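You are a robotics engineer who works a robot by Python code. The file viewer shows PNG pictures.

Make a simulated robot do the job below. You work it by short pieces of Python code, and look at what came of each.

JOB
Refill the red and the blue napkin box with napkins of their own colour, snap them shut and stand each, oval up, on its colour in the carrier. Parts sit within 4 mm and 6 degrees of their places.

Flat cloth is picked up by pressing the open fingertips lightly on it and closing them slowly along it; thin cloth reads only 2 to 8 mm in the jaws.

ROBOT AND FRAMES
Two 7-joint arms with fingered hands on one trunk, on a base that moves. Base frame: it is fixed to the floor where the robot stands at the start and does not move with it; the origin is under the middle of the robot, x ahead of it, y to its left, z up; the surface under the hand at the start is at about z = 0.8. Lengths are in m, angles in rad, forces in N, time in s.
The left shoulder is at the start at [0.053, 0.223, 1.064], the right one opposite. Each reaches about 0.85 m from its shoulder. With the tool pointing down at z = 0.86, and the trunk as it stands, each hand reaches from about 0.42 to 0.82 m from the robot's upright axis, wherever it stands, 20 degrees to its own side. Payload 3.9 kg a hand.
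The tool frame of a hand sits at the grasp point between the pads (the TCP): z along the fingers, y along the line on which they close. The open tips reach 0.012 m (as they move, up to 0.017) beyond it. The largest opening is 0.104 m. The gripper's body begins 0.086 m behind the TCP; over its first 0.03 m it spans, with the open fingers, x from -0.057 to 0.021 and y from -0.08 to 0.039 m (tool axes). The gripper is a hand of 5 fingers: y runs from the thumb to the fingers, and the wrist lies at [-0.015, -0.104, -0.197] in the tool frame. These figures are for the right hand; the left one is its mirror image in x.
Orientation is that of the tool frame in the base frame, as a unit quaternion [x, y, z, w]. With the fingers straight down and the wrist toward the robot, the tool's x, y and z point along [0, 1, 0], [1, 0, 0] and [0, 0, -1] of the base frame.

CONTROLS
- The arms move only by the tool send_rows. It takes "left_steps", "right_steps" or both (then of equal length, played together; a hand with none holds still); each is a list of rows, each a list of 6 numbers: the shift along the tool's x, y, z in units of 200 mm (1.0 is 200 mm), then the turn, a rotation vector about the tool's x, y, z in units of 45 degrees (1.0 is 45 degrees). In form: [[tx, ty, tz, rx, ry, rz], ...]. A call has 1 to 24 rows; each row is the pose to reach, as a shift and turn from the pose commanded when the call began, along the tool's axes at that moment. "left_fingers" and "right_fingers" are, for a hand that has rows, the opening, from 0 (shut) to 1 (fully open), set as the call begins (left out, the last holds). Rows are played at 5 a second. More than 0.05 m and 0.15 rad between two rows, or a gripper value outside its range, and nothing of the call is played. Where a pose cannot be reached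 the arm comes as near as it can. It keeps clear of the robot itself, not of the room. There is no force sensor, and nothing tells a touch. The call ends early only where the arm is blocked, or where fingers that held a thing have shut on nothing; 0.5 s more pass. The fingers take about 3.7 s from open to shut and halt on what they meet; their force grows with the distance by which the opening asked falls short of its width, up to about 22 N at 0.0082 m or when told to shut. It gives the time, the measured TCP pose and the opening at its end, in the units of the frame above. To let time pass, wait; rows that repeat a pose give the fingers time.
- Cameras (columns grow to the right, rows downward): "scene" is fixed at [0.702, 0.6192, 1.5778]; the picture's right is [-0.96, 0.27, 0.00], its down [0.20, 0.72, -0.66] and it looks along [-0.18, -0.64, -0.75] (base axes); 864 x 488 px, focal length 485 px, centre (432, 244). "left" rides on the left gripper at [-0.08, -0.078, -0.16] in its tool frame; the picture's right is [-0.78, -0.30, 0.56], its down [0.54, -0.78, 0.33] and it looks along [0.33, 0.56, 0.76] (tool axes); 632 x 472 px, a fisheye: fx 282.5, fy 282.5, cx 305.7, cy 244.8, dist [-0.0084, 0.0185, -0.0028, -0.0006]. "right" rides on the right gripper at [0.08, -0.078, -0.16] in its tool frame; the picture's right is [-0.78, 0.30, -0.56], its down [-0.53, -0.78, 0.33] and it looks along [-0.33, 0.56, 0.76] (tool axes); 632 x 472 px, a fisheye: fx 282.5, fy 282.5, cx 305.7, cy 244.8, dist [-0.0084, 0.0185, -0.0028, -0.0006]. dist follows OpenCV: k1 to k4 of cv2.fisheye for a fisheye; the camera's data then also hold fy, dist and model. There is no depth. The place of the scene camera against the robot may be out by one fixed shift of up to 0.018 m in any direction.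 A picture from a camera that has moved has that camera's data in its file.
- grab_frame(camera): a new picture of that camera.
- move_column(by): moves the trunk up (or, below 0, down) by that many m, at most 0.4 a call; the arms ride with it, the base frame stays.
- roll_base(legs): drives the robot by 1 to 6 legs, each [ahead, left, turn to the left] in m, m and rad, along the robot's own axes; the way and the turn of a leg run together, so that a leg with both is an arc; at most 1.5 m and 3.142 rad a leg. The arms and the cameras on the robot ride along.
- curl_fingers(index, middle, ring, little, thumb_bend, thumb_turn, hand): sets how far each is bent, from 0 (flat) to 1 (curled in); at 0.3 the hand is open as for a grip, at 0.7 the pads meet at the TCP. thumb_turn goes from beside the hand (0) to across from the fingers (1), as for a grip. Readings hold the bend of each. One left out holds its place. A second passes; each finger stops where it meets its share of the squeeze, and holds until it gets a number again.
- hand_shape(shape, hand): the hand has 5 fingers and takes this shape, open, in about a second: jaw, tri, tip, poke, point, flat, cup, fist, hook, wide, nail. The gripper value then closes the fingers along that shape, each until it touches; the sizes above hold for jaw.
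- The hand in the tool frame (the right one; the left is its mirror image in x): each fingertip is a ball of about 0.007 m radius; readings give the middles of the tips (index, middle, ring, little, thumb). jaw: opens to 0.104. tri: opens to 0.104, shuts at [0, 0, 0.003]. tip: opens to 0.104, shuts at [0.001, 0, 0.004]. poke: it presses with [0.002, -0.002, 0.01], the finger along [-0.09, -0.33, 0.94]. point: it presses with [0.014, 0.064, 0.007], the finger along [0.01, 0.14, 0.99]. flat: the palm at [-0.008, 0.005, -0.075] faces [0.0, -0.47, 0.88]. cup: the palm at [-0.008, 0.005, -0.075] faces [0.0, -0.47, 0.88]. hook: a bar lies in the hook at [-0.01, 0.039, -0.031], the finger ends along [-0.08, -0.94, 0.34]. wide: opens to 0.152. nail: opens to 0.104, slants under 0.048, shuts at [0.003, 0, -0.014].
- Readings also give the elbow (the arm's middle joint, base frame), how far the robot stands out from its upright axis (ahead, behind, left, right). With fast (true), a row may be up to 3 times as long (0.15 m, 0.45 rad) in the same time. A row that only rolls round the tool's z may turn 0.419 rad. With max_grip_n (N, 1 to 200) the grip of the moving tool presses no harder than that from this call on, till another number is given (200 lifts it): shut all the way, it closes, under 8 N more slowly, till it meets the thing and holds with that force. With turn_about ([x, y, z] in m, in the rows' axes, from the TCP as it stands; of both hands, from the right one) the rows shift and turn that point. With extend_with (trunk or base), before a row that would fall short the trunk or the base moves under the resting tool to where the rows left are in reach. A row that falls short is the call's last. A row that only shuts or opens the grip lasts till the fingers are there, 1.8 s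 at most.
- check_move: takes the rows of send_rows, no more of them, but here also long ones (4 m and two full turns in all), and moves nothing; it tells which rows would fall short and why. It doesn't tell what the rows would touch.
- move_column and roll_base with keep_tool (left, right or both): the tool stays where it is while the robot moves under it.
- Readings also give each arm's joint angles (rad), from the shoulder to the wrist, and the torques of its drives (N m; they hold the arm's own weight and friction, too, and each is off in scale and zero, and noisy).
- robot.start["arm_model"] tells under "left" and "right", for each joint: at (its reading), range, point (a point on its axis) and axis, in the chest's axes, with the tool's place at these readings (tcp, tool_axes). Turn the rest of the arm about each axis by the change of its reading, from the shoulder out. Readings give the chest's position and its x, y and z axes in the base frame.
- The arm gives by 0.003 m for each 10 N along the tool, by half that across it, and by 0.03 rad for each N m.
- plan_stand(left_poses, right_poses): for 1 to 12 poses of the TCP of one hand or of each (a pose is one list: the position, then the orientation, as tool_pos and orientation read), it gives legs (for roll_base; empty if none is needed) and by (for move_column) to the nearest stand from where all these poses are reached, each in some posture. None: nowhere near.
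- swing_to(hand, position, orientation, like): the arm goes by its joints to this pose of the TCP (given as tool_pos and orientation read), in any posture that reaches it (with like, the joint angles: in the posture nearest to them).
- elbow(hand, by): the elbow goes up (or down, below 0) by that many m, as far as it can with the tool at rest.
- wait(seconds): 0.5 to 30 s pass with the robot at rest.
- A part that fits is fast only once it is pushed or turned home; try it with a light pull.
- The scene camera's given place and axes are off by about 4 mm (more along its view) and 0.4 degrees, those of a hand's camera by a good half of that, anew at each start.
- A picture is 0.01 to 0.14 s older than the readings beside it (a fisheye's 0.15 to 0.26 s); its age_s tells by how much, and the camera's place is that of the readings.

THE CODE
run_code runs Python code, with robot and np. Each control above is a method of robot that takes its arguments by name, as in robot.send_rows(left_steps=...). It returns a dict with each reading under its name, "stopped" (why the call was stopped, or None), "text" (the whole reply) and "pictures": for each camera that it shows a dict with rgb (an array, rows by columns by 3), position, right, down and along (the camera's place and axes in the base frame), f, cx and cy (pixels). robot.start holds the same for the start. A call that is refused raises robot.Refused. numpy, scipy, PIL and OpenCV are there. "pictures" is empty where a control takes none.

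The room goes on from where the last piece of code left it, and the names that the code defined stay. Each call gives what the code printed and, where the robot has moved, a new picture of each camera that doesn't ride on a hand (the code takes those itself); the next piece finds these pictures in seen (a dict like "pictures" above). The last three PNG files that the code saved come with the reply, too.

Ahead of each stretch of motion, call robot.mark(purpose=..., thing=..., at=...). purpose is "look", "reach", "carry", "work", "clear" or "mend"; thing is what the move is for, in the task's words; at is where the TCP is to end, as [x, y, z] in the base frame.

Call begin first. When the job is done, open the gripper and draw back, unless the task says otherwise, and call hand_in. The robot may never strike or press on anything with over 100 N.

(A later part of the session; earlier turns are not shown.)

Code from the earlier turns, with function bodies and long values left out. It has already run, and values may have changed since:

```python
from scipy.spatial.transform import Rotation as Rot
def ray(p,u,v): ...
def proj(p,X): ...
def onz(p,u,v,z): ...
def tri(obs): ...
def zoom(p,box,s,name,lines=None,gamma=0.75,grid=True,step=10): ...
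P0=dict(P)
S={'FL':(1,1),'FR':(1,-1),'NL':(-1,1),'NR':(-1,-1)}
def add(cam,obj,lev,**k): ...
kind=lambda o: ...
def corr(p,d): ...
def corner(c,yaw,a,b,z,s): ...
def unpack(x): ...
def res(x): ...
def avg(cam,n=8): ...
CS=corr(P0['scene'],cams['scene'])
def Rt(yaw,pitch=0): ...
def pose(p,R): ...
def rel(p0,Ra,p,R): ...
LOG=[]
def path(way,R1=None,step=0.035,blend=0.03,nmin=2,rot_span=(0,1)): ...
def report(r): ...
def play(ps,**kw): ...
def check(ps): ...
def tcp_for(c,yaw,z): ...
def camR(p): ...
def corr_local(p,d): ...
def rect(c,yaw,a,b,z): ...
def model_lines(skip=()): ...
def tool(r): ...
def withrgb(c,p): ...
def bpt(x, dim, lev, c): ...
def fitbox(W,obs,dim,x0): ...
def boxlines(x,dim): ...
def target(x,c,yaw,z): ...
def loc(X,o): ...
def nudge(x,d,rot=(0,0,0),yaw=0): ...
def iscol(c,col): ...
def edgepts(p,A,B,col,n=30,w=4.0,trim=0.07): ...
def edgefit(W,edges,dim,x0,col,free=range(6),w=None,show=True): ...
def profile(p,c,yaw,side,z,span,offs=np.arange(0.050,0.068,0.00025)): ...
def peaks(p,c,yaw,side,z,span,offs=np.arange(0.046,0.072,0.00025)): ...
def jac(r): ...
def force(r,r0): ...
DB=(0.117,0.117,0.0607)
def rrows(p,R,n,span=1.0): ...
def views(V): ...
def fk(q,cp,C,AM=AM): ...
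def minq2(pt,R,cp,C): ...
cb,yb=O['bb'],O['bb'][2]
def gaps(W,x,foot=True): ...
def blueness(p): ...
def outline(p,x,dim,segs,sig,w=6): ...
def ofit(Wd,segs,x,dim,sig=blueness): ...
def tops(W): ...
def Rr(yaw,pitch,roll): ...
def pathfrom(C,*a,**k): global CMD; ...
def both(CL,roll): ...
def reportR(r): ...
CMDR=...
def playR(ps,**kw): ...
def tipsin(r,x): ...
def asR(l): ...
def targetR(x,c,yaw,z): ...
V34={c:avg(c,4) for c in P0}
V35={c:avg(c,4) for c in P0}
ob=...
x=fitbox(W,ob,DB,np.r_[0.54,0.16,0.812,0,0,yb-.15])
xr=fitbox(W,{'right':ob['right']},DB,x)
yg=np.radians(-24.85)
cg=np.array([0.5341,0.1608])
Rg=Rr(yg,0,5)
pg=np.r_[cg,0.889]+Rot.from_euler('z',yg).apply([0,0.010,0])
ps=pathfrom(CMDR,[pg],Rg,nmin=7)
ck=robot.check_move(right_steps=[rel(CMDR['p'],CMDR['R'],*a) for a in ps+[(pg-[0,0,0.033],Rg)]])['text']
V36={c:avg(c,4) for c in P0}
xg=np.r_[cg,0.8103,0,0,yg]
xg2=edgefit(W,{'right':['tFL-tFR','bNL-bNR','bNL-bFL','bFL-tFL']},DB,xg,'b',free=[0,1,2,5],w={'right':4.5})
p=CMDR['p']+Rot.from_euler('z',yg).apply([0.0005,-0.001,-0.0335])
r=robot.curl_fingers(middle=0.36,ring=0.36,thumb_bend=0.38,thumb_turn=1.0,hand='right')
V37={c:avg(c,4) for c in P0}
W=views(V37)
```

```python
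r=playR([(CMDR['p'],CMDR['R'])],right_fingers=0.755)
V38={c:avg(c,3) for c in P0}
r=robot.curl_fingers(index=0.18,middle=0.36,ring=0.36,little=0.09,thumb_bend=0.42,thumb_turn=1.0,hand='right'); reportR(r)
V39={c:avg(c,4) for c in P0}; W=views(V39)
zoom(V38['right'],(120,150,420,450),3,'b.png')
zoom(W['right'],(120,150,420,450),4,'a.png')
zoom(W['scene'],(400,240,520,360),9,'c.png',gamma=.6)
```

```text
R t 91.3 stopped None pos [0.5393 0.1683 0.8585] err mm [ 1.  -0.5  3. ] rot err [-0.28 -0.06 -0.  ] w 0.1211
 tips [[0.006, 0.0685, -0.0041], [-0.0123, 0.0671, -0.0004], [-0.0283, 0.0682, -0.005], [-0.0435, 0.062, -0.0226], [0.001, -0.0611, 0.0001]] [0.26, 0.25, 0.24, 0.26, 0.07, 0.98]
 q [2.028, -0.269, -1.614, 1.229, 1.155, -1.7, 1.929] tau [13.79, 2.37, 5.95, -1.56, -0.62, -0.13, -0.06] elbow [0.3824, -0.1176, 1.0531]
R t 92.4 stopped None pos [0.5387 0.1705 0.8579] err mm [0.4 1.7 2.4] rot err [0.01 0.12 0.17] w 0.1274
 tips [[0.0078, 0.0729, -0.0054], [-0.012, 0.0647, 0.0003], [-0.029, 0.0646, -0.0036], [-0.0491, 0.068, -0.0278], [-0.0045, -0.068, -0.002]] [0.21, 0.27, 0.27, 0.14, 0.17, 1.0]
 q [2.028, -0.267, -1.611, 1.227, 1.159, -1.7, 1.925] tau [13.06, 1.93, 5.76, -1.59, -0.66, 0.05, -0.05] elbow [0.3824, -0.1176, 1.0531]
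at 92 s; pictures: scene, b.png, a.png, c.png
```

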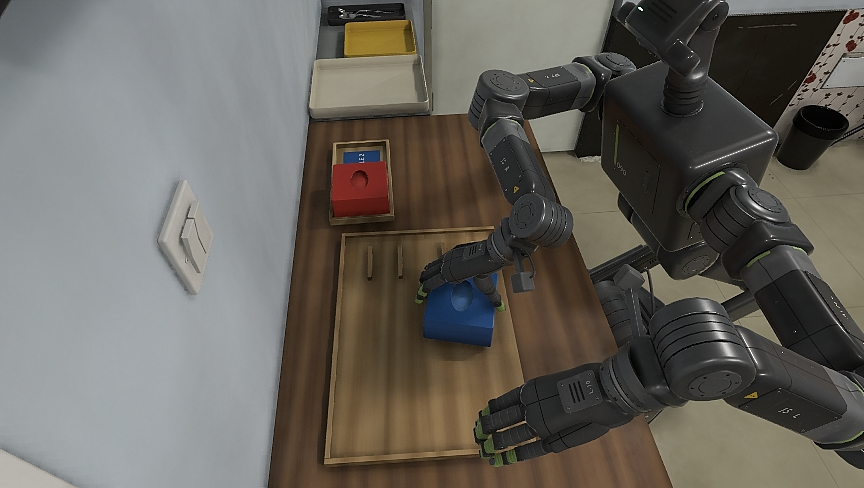

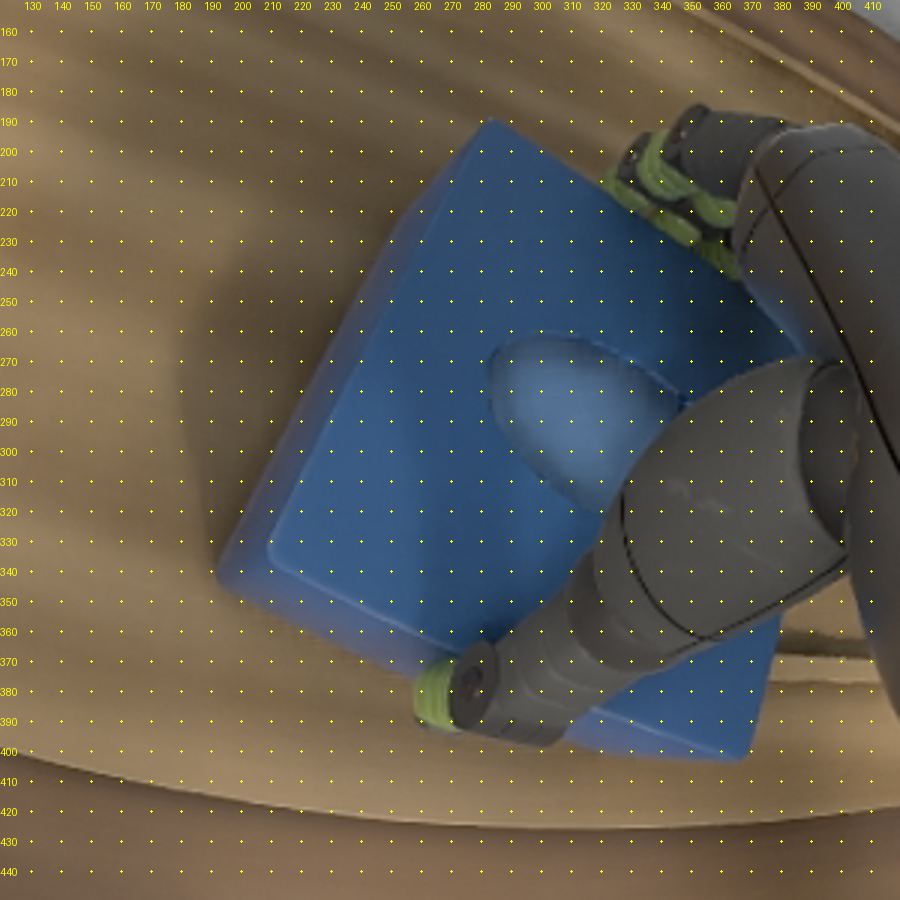

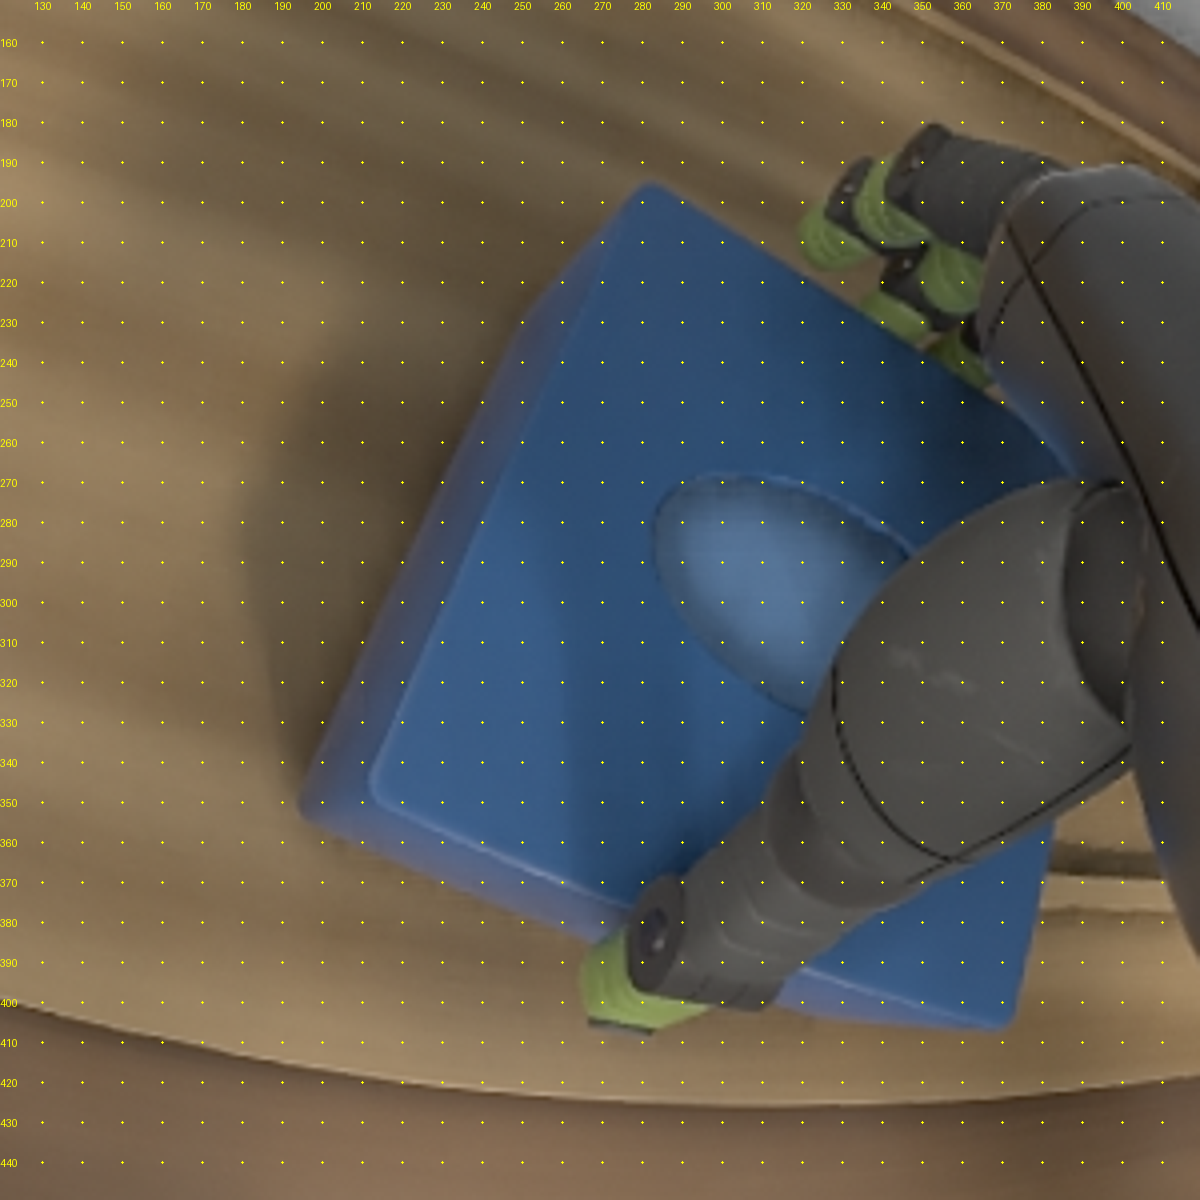

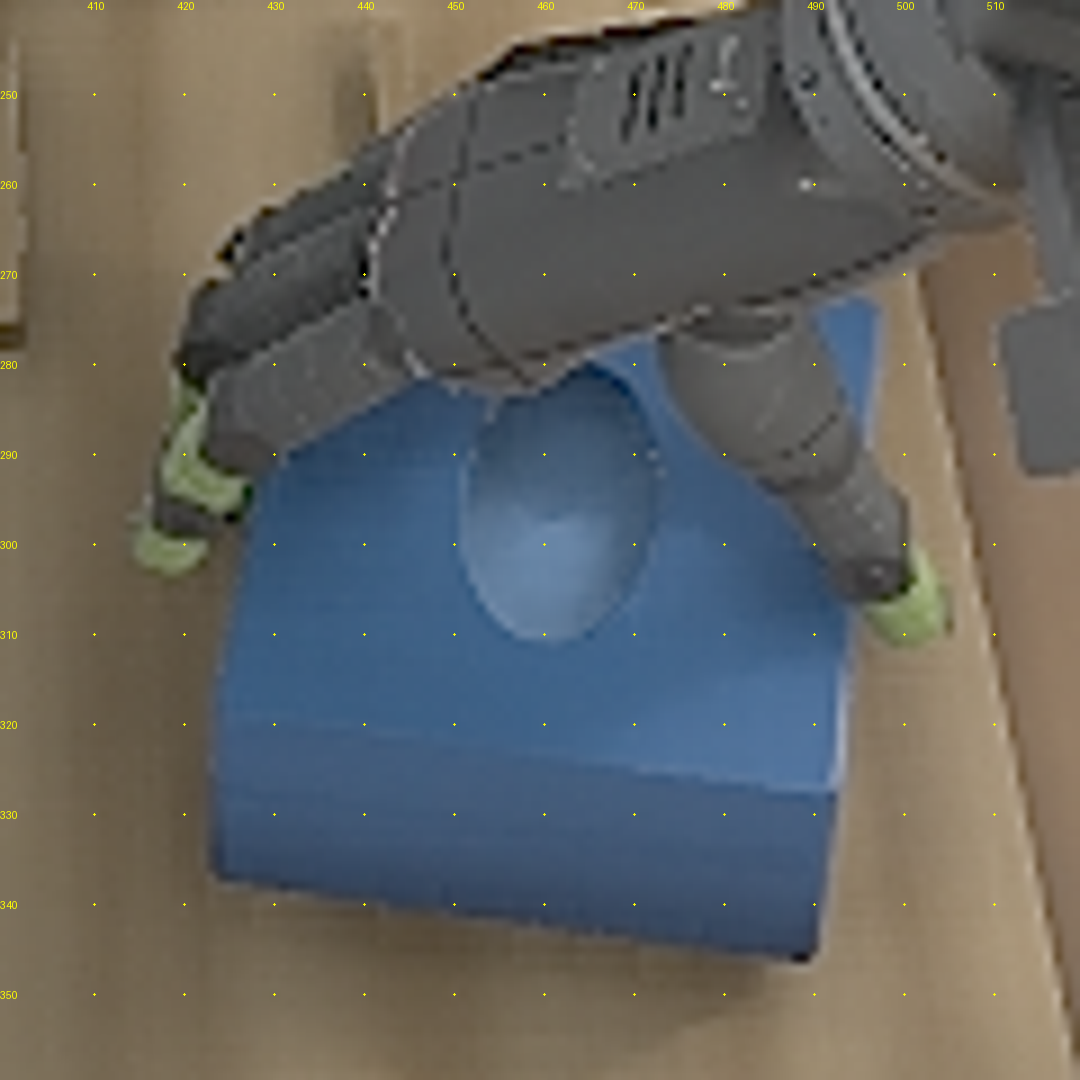

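```python
r=playR([(CMDR['p'],CMDR['R'])],right_fingers=0.755)
V38={c:avg(c,3) for c in P0}
r=robot.curl_fingers(index=0.18,middle=0.36,ring=0.36,little=0.09,hand='right'); reportR(r)
V39={c:avg(c,4) for c in P0}; W=views(V39)
zoom(W['right'],(120,150,420,450),4,'a.png')
zoom(W['scene'],(400,240,520,360),9,'c.png',gamma=.6)
```

```text
R t 93.1 stopped None pos [0.5376 0.1697 0.8568] err mm [-0.7  0.9  1.3] rot err [-0.08  0.07 -0.09] w 0.1147
 tips [[0.0081, 0.0723, -0.0043], [-0.0114, 0.0657, 0.0009], [-0.0273, 0.0651, -0.0054], [-0.0489, 0.0661, -0.0253], [-0.0036, -0.069, -0.0037]] [0.22, 0.27, 0.27, 0.17, 0.1, 1.0]
 q [2.028, -0.267, -1.613, 1.229, 1.159, -1.7, 1.927] tau [14.02, 1.26, 5.65, -1.43, -0.87, -0.12, 0.07] elbow [0.3824, -0.1176, 1.0531]
R t 94.1 stopped None pos [0.5372 0.1691 0.8587] err mm [-1.1  0.3  3.2] rot err [-0.12 -0.09  0.06] w 0.1316
 tips [[0.0085, 0.0741, -0.0049], [-0.0101, 0.0611, 0.001], [-0.0277, 0.0614, -0.0036], [-0.049, 0.0672, -0.0275], [-0.0037, -0.0724, -0.0042]] [0.2, 0.3, 0.29, 0.14, 0.15, 0.99]
 q [2.028, -0.269, -1.613, 1.227, 1.159, -1.7, 1.927] tau [13.05, 1.85, 5.98, -1.97, -0.61, 0.09, -0.1] elbow [0.3824, -0.1176, 1.0531]
at 94 s; pictures: scene, a.png, c.png
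```

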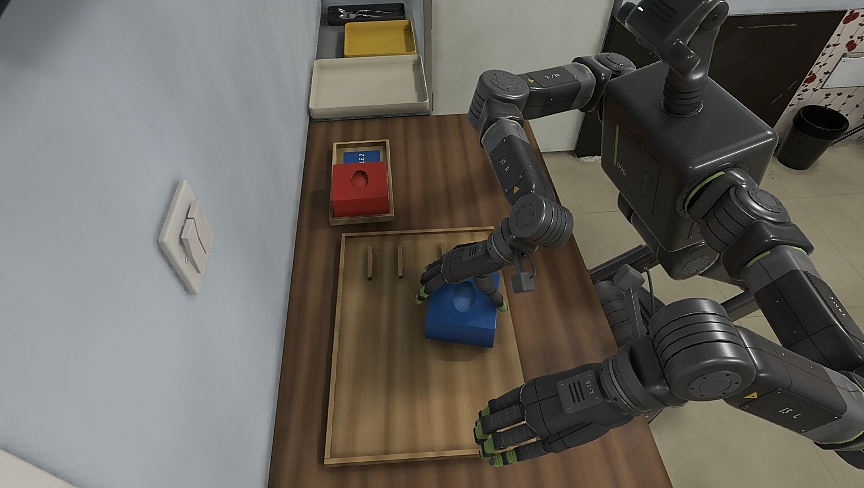

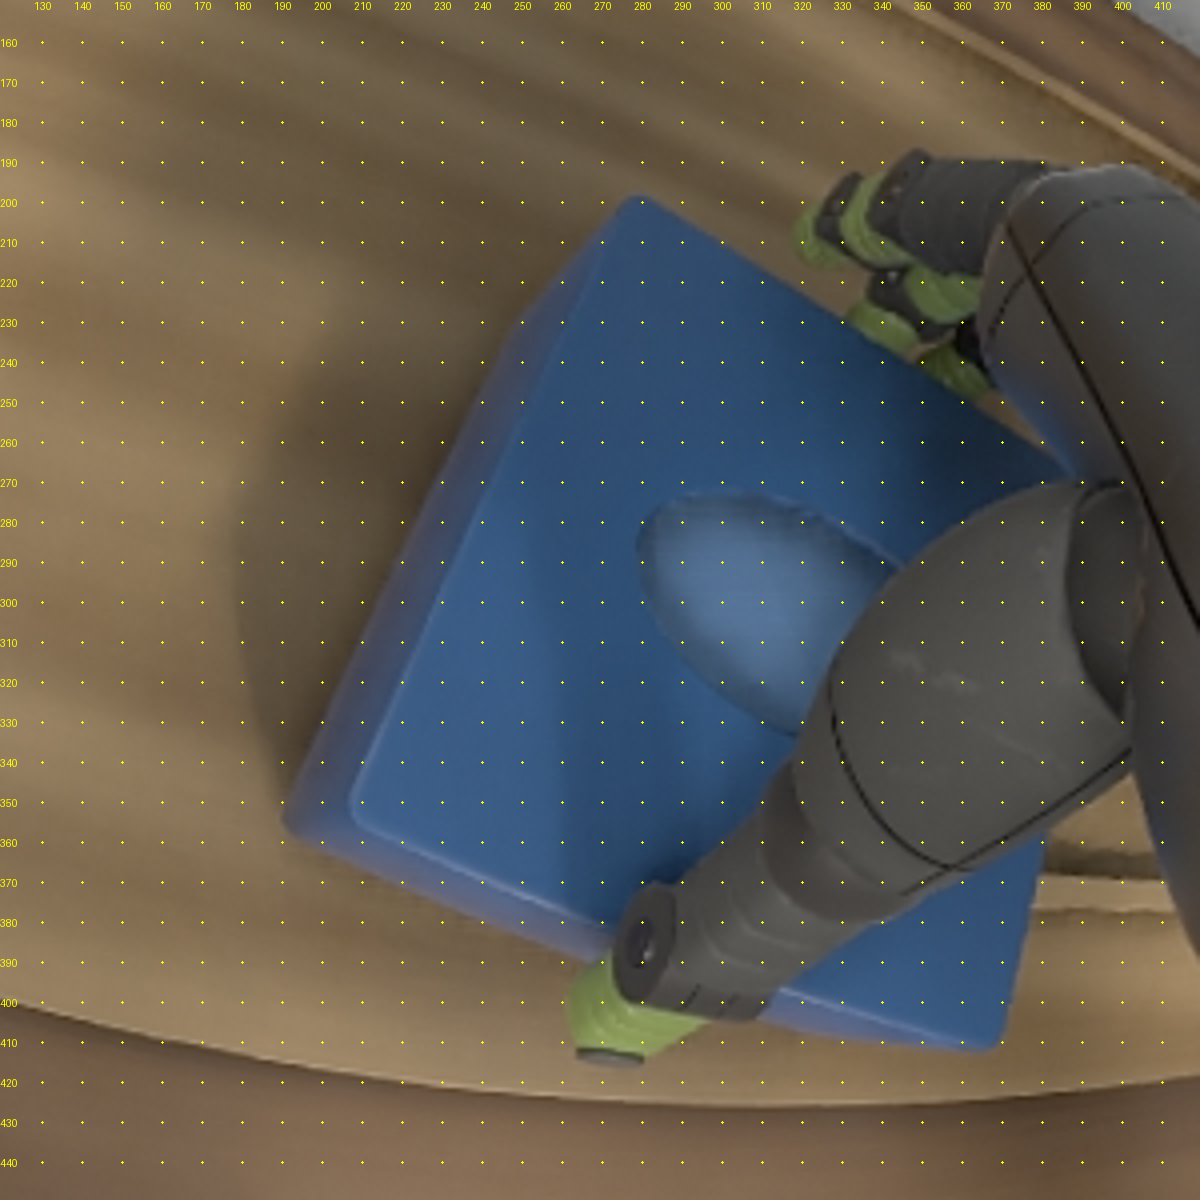

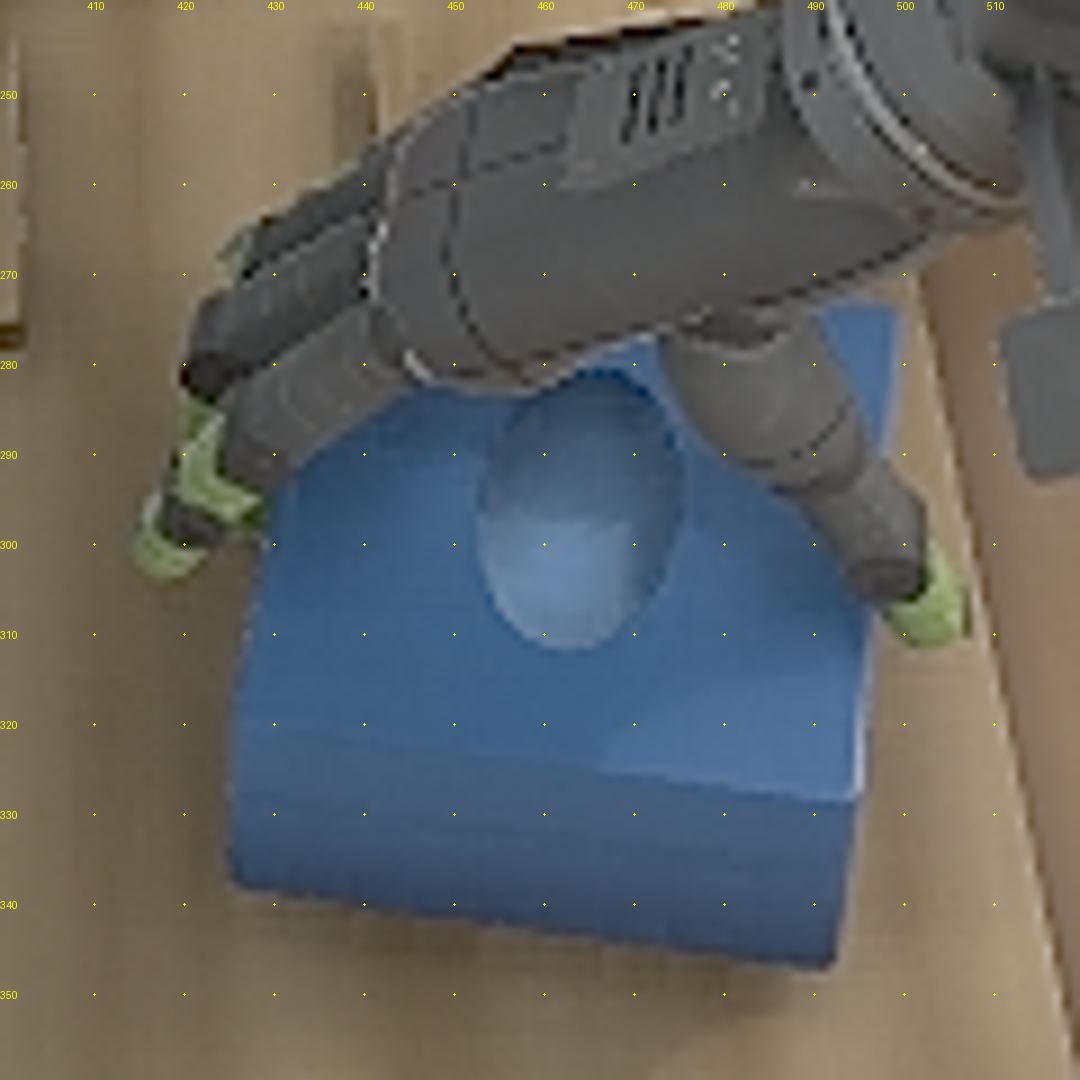

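```python
V={c:avg(c,4) for c in P0}; W=views(V)
import inspect
zoom(W['right'],(0,0,632,472),2,'a.png')
zoom(W['scene'],(300,120,560,380),4,'b.png')
zoom(W['left'],(380,20,632,300),4,'c.png')
print(CMDR)
print(r['text'])
```

```text
{'p': array([0.5383, 0.1688, 0.8555]), 'R': array([[ 0.4277,  0.9032,  0.0374],
       [ 0.8997, -0.4293,  0.0787],
       [ 0.0872, -0.    , -0.9962]])}
clock: 94.1
left_tool_pos: [0.5272, 0.4379, 0.9792]
left_orientation: [0.766, 0.642, 0.002, 0.001]
left_width: 0.1332
left_shape: wide
left_bend: [0.22, 0.22, 0.2, 0.16, 0.0, 1.0]
left_fingertips: [[-0.0058, 0.0738, -0.0061], [0.0113, 0.0741, -0.0051], [0.0278, 0.0743, -0.0091], [0.0421, 0.0668, -0.0264], [0.0007, -0.0727, -0.0069]]
left_joint angles: [2.072, 1.33, -1.279, 1.634, 1.573, -1.457, 0.143]
left_joint torques: [7.48, -2.54, 4.15, -0.19, -0.14, 1.3, 0.09]
left_elbow: [0.1695, 0.5379, 1.0237]
right_tool_pos: [0.5372, 0.1691, 0.8587]
right_orientation: [0.844, 0.534, 0.037, -0.022]
right_width: 0.1316
right_shape: fingers
right_bend: [0.2, 0.3, 0.29, 0.14, 0.15, 0.99]
right_fingertips: [[0.0085, 0.0741, -0.0049], [-0.0101, 0.0611, 0.001], [-0.0277, 0.0614, -0.0036], [-0.049, 0.0672, -0.0275], [-0.0037, -0.0724, -0.0042]]
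right_joint angles: [2.028, -0.269, -1.613, 1.227, 1.159, -1.7, 1.927]
right_joint torques: [13.05, 1.85, 5.98, -1.97, -0.61, 0.09, -0.1]
right_elbow: [0.3824, -0.1176, 1.0531]
trunk travel left (down, up): [-0.127, 0.265]
robot x, y, heading: [0.001, 0.0028, -0.001]
stands out: [0.62, 0.439, 0.602, 0.288]
chest position: [0.0443, 0.0021, 1.0036]
chest axes: [[0.9687, -0.0007, -0.2483], [0.0, 1.0, -0.0028], [0.2483, 0.0027, 0.9687]]
at 94 s; pictures: a.png, b.png, c.png
```

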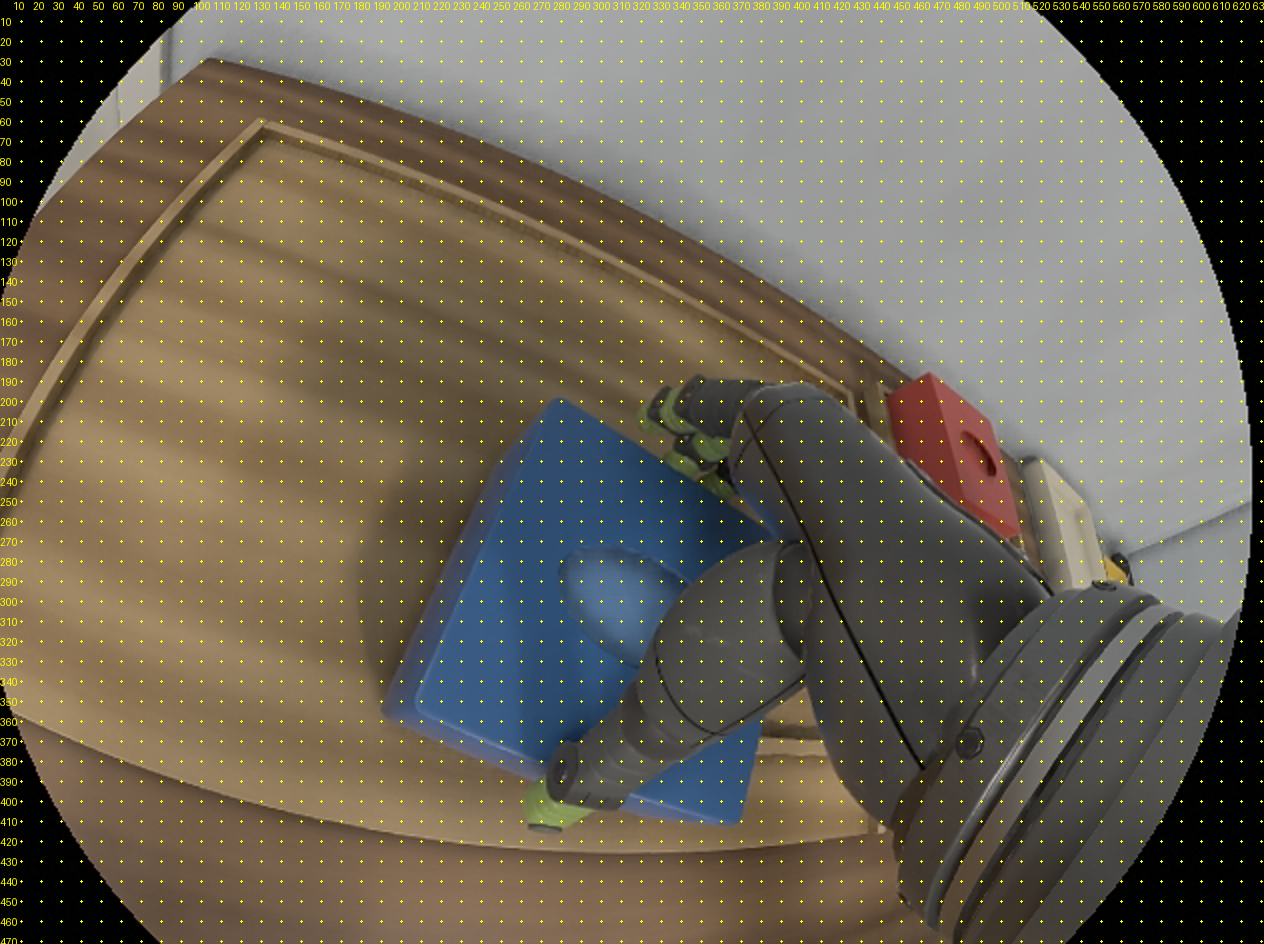

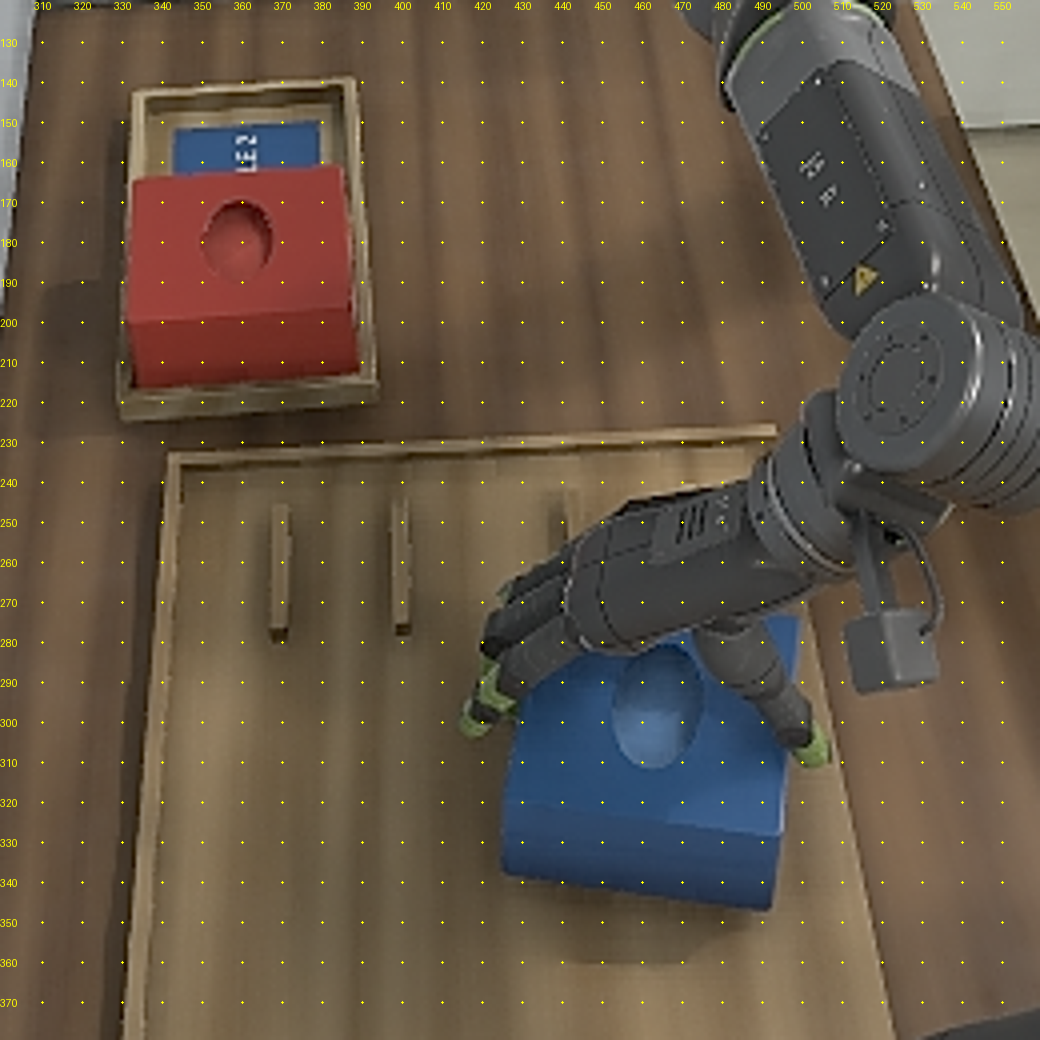

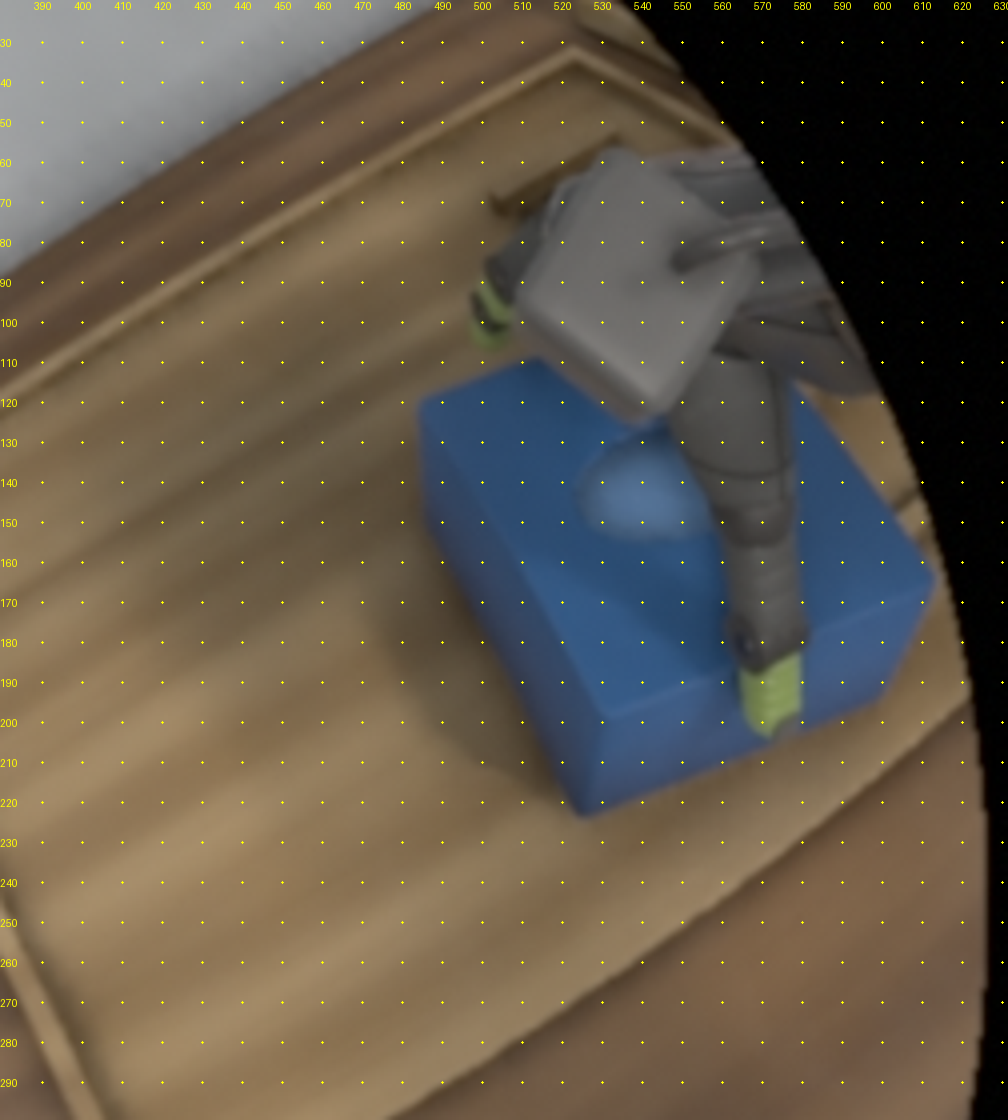

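```python
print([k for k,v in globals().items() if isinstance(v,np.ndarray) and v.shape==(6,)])
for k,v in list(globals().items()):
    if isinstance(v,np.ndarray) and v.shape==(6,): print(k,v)
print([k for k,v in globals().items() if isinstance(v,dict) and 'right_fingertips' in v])
zoom(W['right'],(160,170,420,430),4,'a.png')
zoom(W['left'],(470,90,630,240),7,'c.png')
zoom(W['scene'],(410,260,520,360),10,'b.png')
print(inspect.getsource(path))
```

```text
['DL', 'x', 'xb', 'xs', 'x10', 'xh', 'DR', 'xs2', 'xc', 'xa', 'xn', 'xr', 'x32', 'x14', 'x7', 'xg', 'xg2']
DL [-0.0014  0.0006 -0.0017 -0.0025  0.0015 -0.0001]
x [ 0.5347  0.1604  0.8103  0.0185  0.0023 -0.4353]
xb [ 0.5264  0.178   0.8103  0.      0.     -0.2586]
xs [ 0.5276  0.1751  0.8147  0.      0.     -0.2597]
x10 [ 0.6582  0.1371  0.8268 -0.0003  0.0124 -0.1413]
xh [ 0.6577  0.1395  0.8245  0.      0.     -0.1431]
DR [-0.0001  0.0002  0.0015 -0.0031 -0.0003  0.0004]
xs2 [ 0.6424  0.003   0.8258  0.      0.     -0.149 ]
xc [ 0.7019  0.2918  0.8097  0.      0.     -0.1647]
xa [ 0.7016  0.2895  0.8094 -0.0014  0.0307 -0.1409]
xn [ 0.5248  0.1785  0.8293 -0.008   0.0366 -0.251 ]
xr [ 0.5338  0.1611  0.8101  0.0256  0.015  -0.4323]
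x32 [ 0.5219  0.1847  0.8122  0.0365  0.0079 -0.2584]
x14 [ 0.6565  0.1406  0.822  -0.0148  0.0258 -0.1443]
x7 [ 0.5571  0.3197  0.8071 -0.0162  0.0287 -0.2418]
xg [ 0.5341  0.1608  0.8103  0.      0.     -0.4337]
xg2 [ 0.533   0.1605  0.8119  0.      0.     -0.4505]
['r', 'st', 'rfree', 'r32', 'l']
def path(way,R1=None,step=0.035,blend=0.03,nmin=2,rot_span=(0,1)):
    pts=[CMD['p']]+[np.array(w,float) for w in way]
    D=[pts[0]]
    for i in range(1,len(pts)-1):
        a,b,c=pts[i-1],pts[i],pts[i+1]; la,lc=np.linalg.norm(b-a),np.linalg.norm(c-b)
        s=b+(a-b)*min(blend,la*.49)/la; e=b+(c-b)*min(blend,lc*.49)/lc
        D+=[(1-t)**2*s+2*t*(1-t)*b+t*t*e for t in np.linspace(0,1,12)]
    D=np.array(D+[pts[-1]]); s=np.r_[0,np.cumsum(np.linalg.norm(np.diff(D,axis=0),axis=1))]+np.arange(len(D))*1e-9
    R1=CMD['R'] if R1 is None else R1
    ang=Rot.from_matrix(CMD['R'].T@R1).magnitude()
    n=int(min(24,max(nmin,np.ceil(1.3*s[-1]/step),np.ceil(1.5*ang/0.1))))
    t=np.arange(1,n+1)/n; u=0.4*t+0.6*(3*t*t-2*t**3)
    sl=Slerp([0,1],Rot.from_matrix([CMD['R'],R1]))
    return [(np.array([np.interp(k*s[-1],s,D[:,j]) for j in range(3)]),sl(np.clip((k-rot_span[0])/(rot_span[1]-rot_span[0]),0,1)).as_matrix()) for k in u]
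at 94 s; pictures: a.png, c.png, b.png
```

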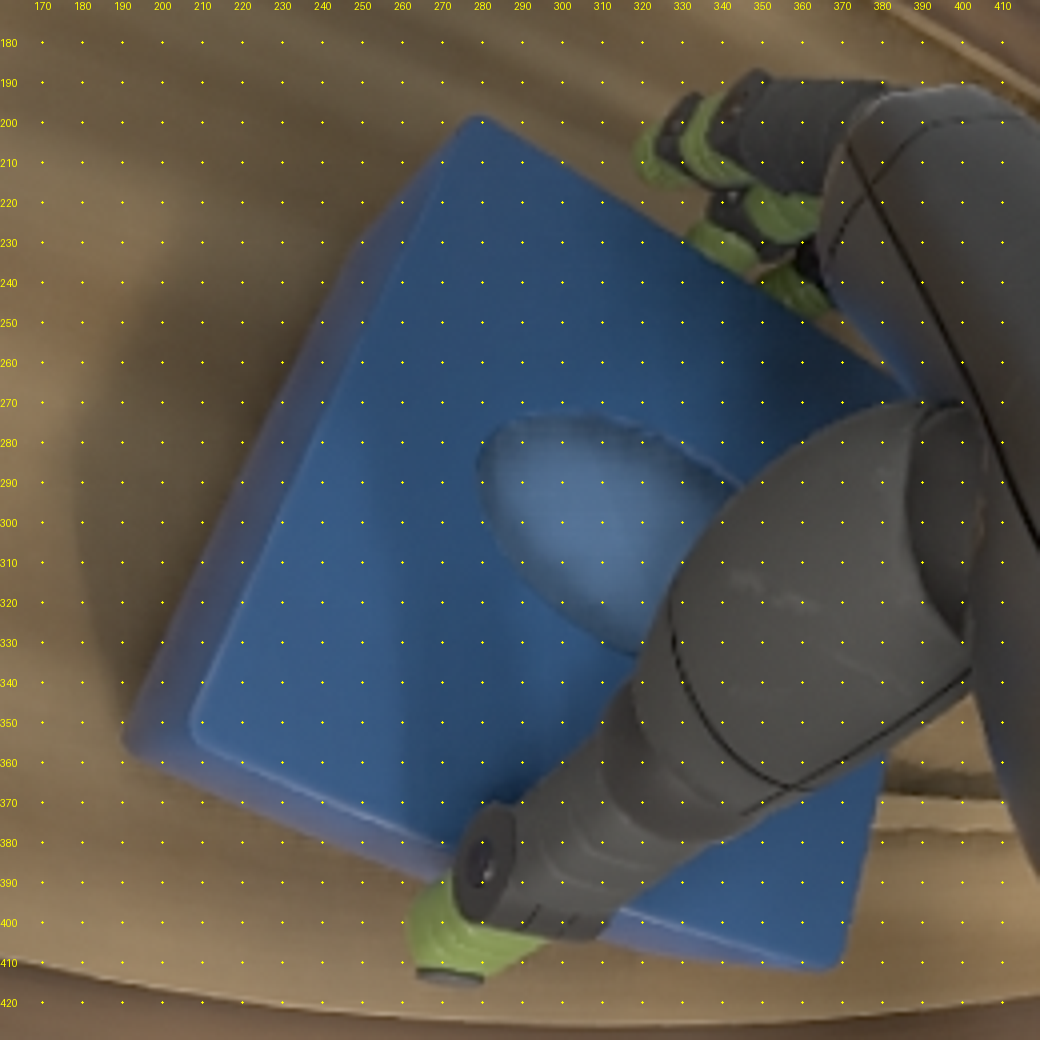

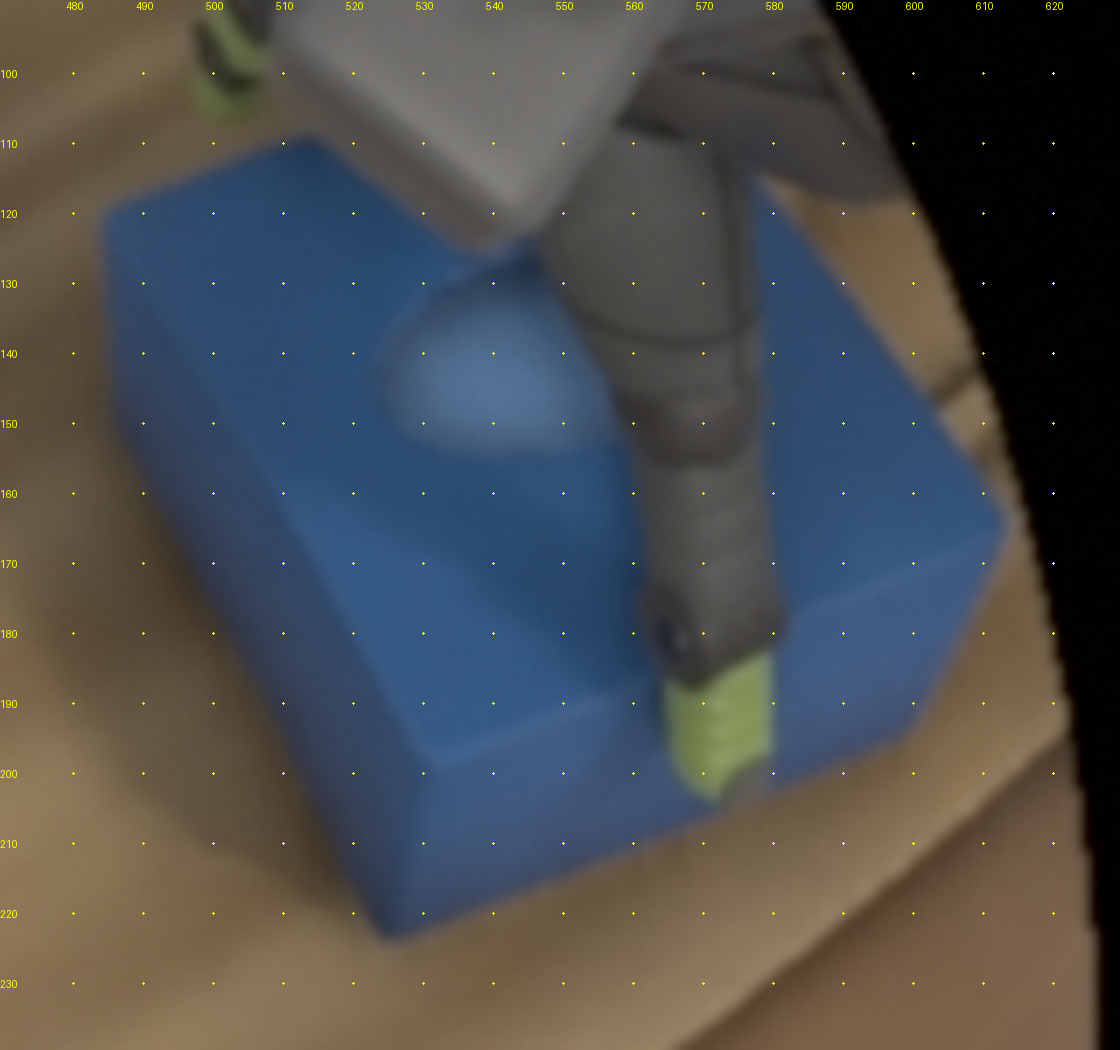

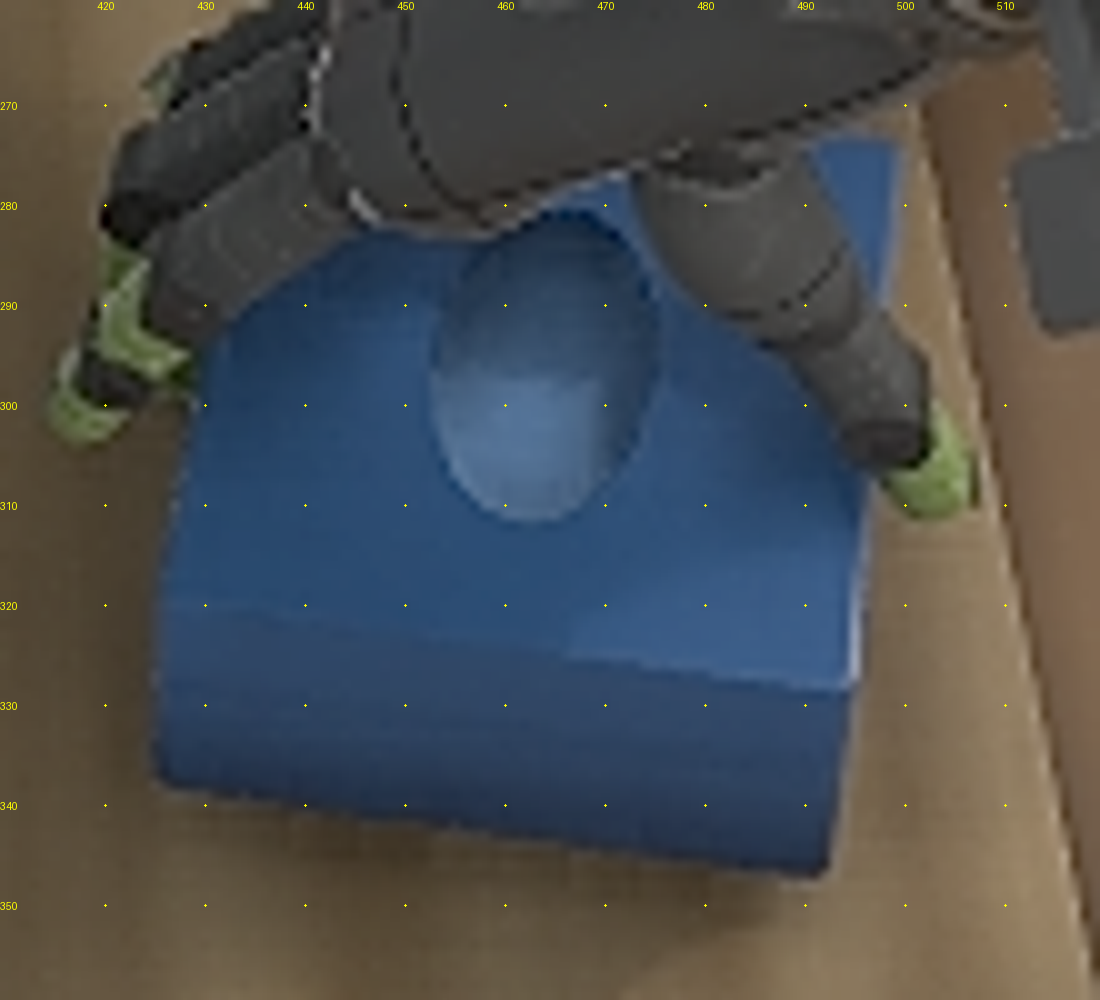

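```python
obs={'right':dict(tFL=(278,196.5),tNL=(205.8,354),tNR=(369,412.3),bNL=(188.5,356.5)),
'left':dict(tFL=(483.3,119.5),tNL=(531,199.5),tNR=(614,164.5),bNL=(524.5,224.7),bNR=(600,194)),
'scene':dict(tFL=(425.3,319.5),tNL=(495.3,328.7),tNR=(499.6,273.7),bNL=(492.2,347.6),bFL=(424.7,338))}
xg3=fitbox(W,obs,DB,xg)
print(tipsin(r,xg3))
xg4=fitbox(W,{'right':obs['right']},DB,xg)
print(tipsin(r,xg4))
for k in ['st','rfree','r32','l']:
    v=globals()[k]; print(k,v['clock'],v['right_tool_pos'],v['right_width'],v['right_fingertips'],v['right_bend'],'\n   L',v['left_tool_pos'],v['left_width'],v['left_fingertips'],v['left_bend'])
```

```text
bottom centre [0.531  0.161  0.8099] yaw,pitch,roll [-24.5    1.03   1.12] rms 0.74
[ 0.3 -0.5  0.   0.5  0.7  0.5  1.4 -0.1 -0.4  0.4 -0.  -1.   1.   0.5 -0.3 -0.2 -0.5  0.2 -0.6  1.2 -0.3  0.9 -0.1  0.9 -0.1  1.1  0.8  1.9]
[[ 75.5  17.9  -5. ]
 [ 62.4  -0.  -12.4]
 [ 62.3 -17.9  -9. ]
 [ 67.3 -40.8  13.5]
 [-71.1   8.   -9.6]]
bottom centre [0.5308 0.1621 0.8091] yaw,pitch,roll [-24.52   1.79   1.81] rms 0.15
[-0.2 -0.2  0.2 -0.1 -0.1  0.2  0.1  0.1]
[[ 75.3  17.8  -3.5]
 [ 62.3  -0.3 -10.8]
 [ 62.3 -18.1  -7.2]
 [ 67.  -40.8  15.7]
 [-71.2   7.7  -9.8]]
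st 0.0 [0.4618, -0.1985, 1.0265] 0.1037 [[0.006, 0.0576, 0.0024], [-0.0107, 0.0587, 0.0044], [-0.0286, 0.0596, -0.0003], [-0.0426, 0.0575, -0.0196], [-0.0007, -0.0598, 0.0013]] [0.3, 0.3, 0.3, 0.3, 0.3, 0.97] 
   L [0.5122, 0.1601, 1.0898] 0.1036 [[-0.006, 0.0577, 0.0034], [0.0115, 0.0587, 0.0039], [0.0281, 0.0598, -0.0006], [0.0433, 0.0575, -0.0187], [0.0001, -0.059, 0.0022]] [0.3, 0.3, 0.3, 0.3, 0.3, 0.97]
rfree 69.5 [0.4091, -0.3589, 1.0031] 0.1037 [[0.006, 0.0576, 0.0024], [-0.0107, 0.0587, 0.0044], [-0.0286, 0.0596, -0.0003], [-0.0426, 0.0575, -0.0196], [-0.0007, -0.0598, 0.0013]] [0.3, 0.3, 0.3, 0.3, 0.3, 0.97] 
   L [0.5229, 0.1719, 0.8803] 0.1148 [[-0.0071, 0.0651, -0.001], [0.0109, 0.064, 0.0016], [0.0278, 0.0639, -0.0021], [0.0425, 0.0575, -0.0191], [-0.0003, -0.0631, -0.0011]] [0.27, 0.28, 0.27, 0.3, 0.21, 0.97]
Traceback (most recent call last):
  File "code66", line 9, in <module>
    v=globals()[k]; print(k,v['clock'],v['right_tool_pos'],v['right_width'],v['right_fingertips'],v['right_bend'],'\n   L',v['left_tool_pos'],v['left_width'],v['left_fingertips'],v['left_bend'])
                            ~^^^^^^^^^
KeyError: 'clock'
at 94 s; pictures: none, as the robot has not moved
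```

```python
yw=np.radians(-24.5); Rg=Rr(yw,0,0)
pg=np.r_[xg3[:2],0.8612]+0.008*Rg[:,0]
print(pg)
ps=pathfrom(CMDR,[pg],Rg,nmin=6)
ck=robot.check_move(right_steps=[rel(CMDR['p'],CMDR['R'],*a) for a in ps]); print(ck['text'][:600])
```

```text
[0.5343 0.1683 0.8612]
every row is in reach
right fingertips at the last pose, as now bent (base frame): [[0.605, 0.146, 0.867], [0.586, 0.135, 0.861], [0.579, 0.119, 0.865], [0.575, 0.097, 0.889], [0.467, 0.196, 0.866]]
at 94 s; pictures: scene
```

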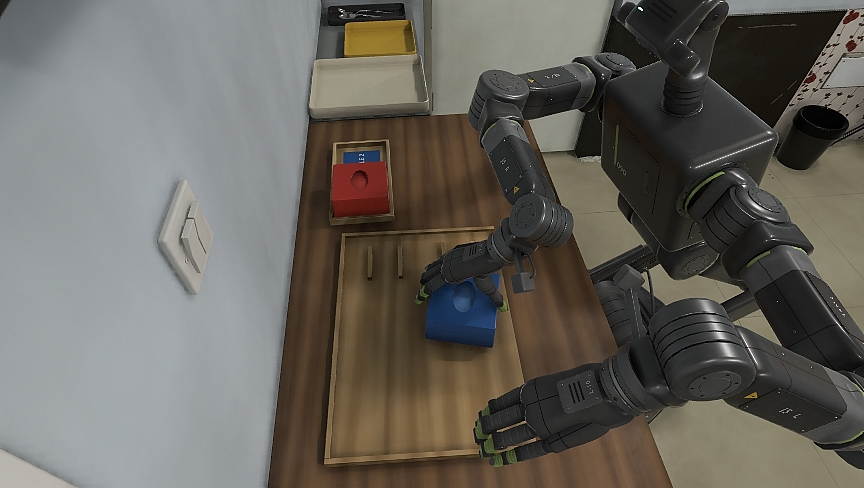

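```python
robot.mark(purpose='mend',thing='blue napkin box',at=[float(v) for v in pg])
r=playR(ps,right_fingers=0.86,max_grip_n=14)
print(r['right_shape']); print(tipsin(r,xg3))
V={c:avg(c,4) for c in P0}; W=views(V)
zoom(W['right'],(160,170,420,430),4,'a.png',lines=boxlines(xg3,DB))
zoom(W['left'],(470,90,630,240),7,'c.png',lines=boxlines(xg3,DB))
zoom(W['scene'],(410,260,520,360),10,'b.png')
```

```text
R t 95.8 stopped None pos [0.5347 0.1705 0.8613] err mm [0.4 2.2 0.1] rot err [-0.13 -0.22  0.1 ] w 0.1323
 tips [[0.0069, 0.0719, -0.0057], [-0.0104, 0.0718, -0.0044], [-0.0273, 0.0724, -0.008], [-0.0425, 0.0693, -0.0294], [0.0003, -0.0727, -0.0075]] [0.22, 0.23, 0.21, 0.13, 0.0, 1.0]
 q [2.042, -0.319, -1.614, 1.143, 1.187, -1.742, 1.833] tau [13.81, 1.85, 5.92, -2.01, -0.83, -0.19, 0.05] elbow [0.3777, -0.0976, 1.0566]
wide
[[ 70.2  18.3  -2.3]
 [ 70.2   1.   -3.3]
 [ 70.7 -15.8   0.7]
 [ 67.2 -30.6  22.3]
 [-74.4  11.4  -3.6]]
at 96 s; pictures: scene, a.png, c.png, b.png
```

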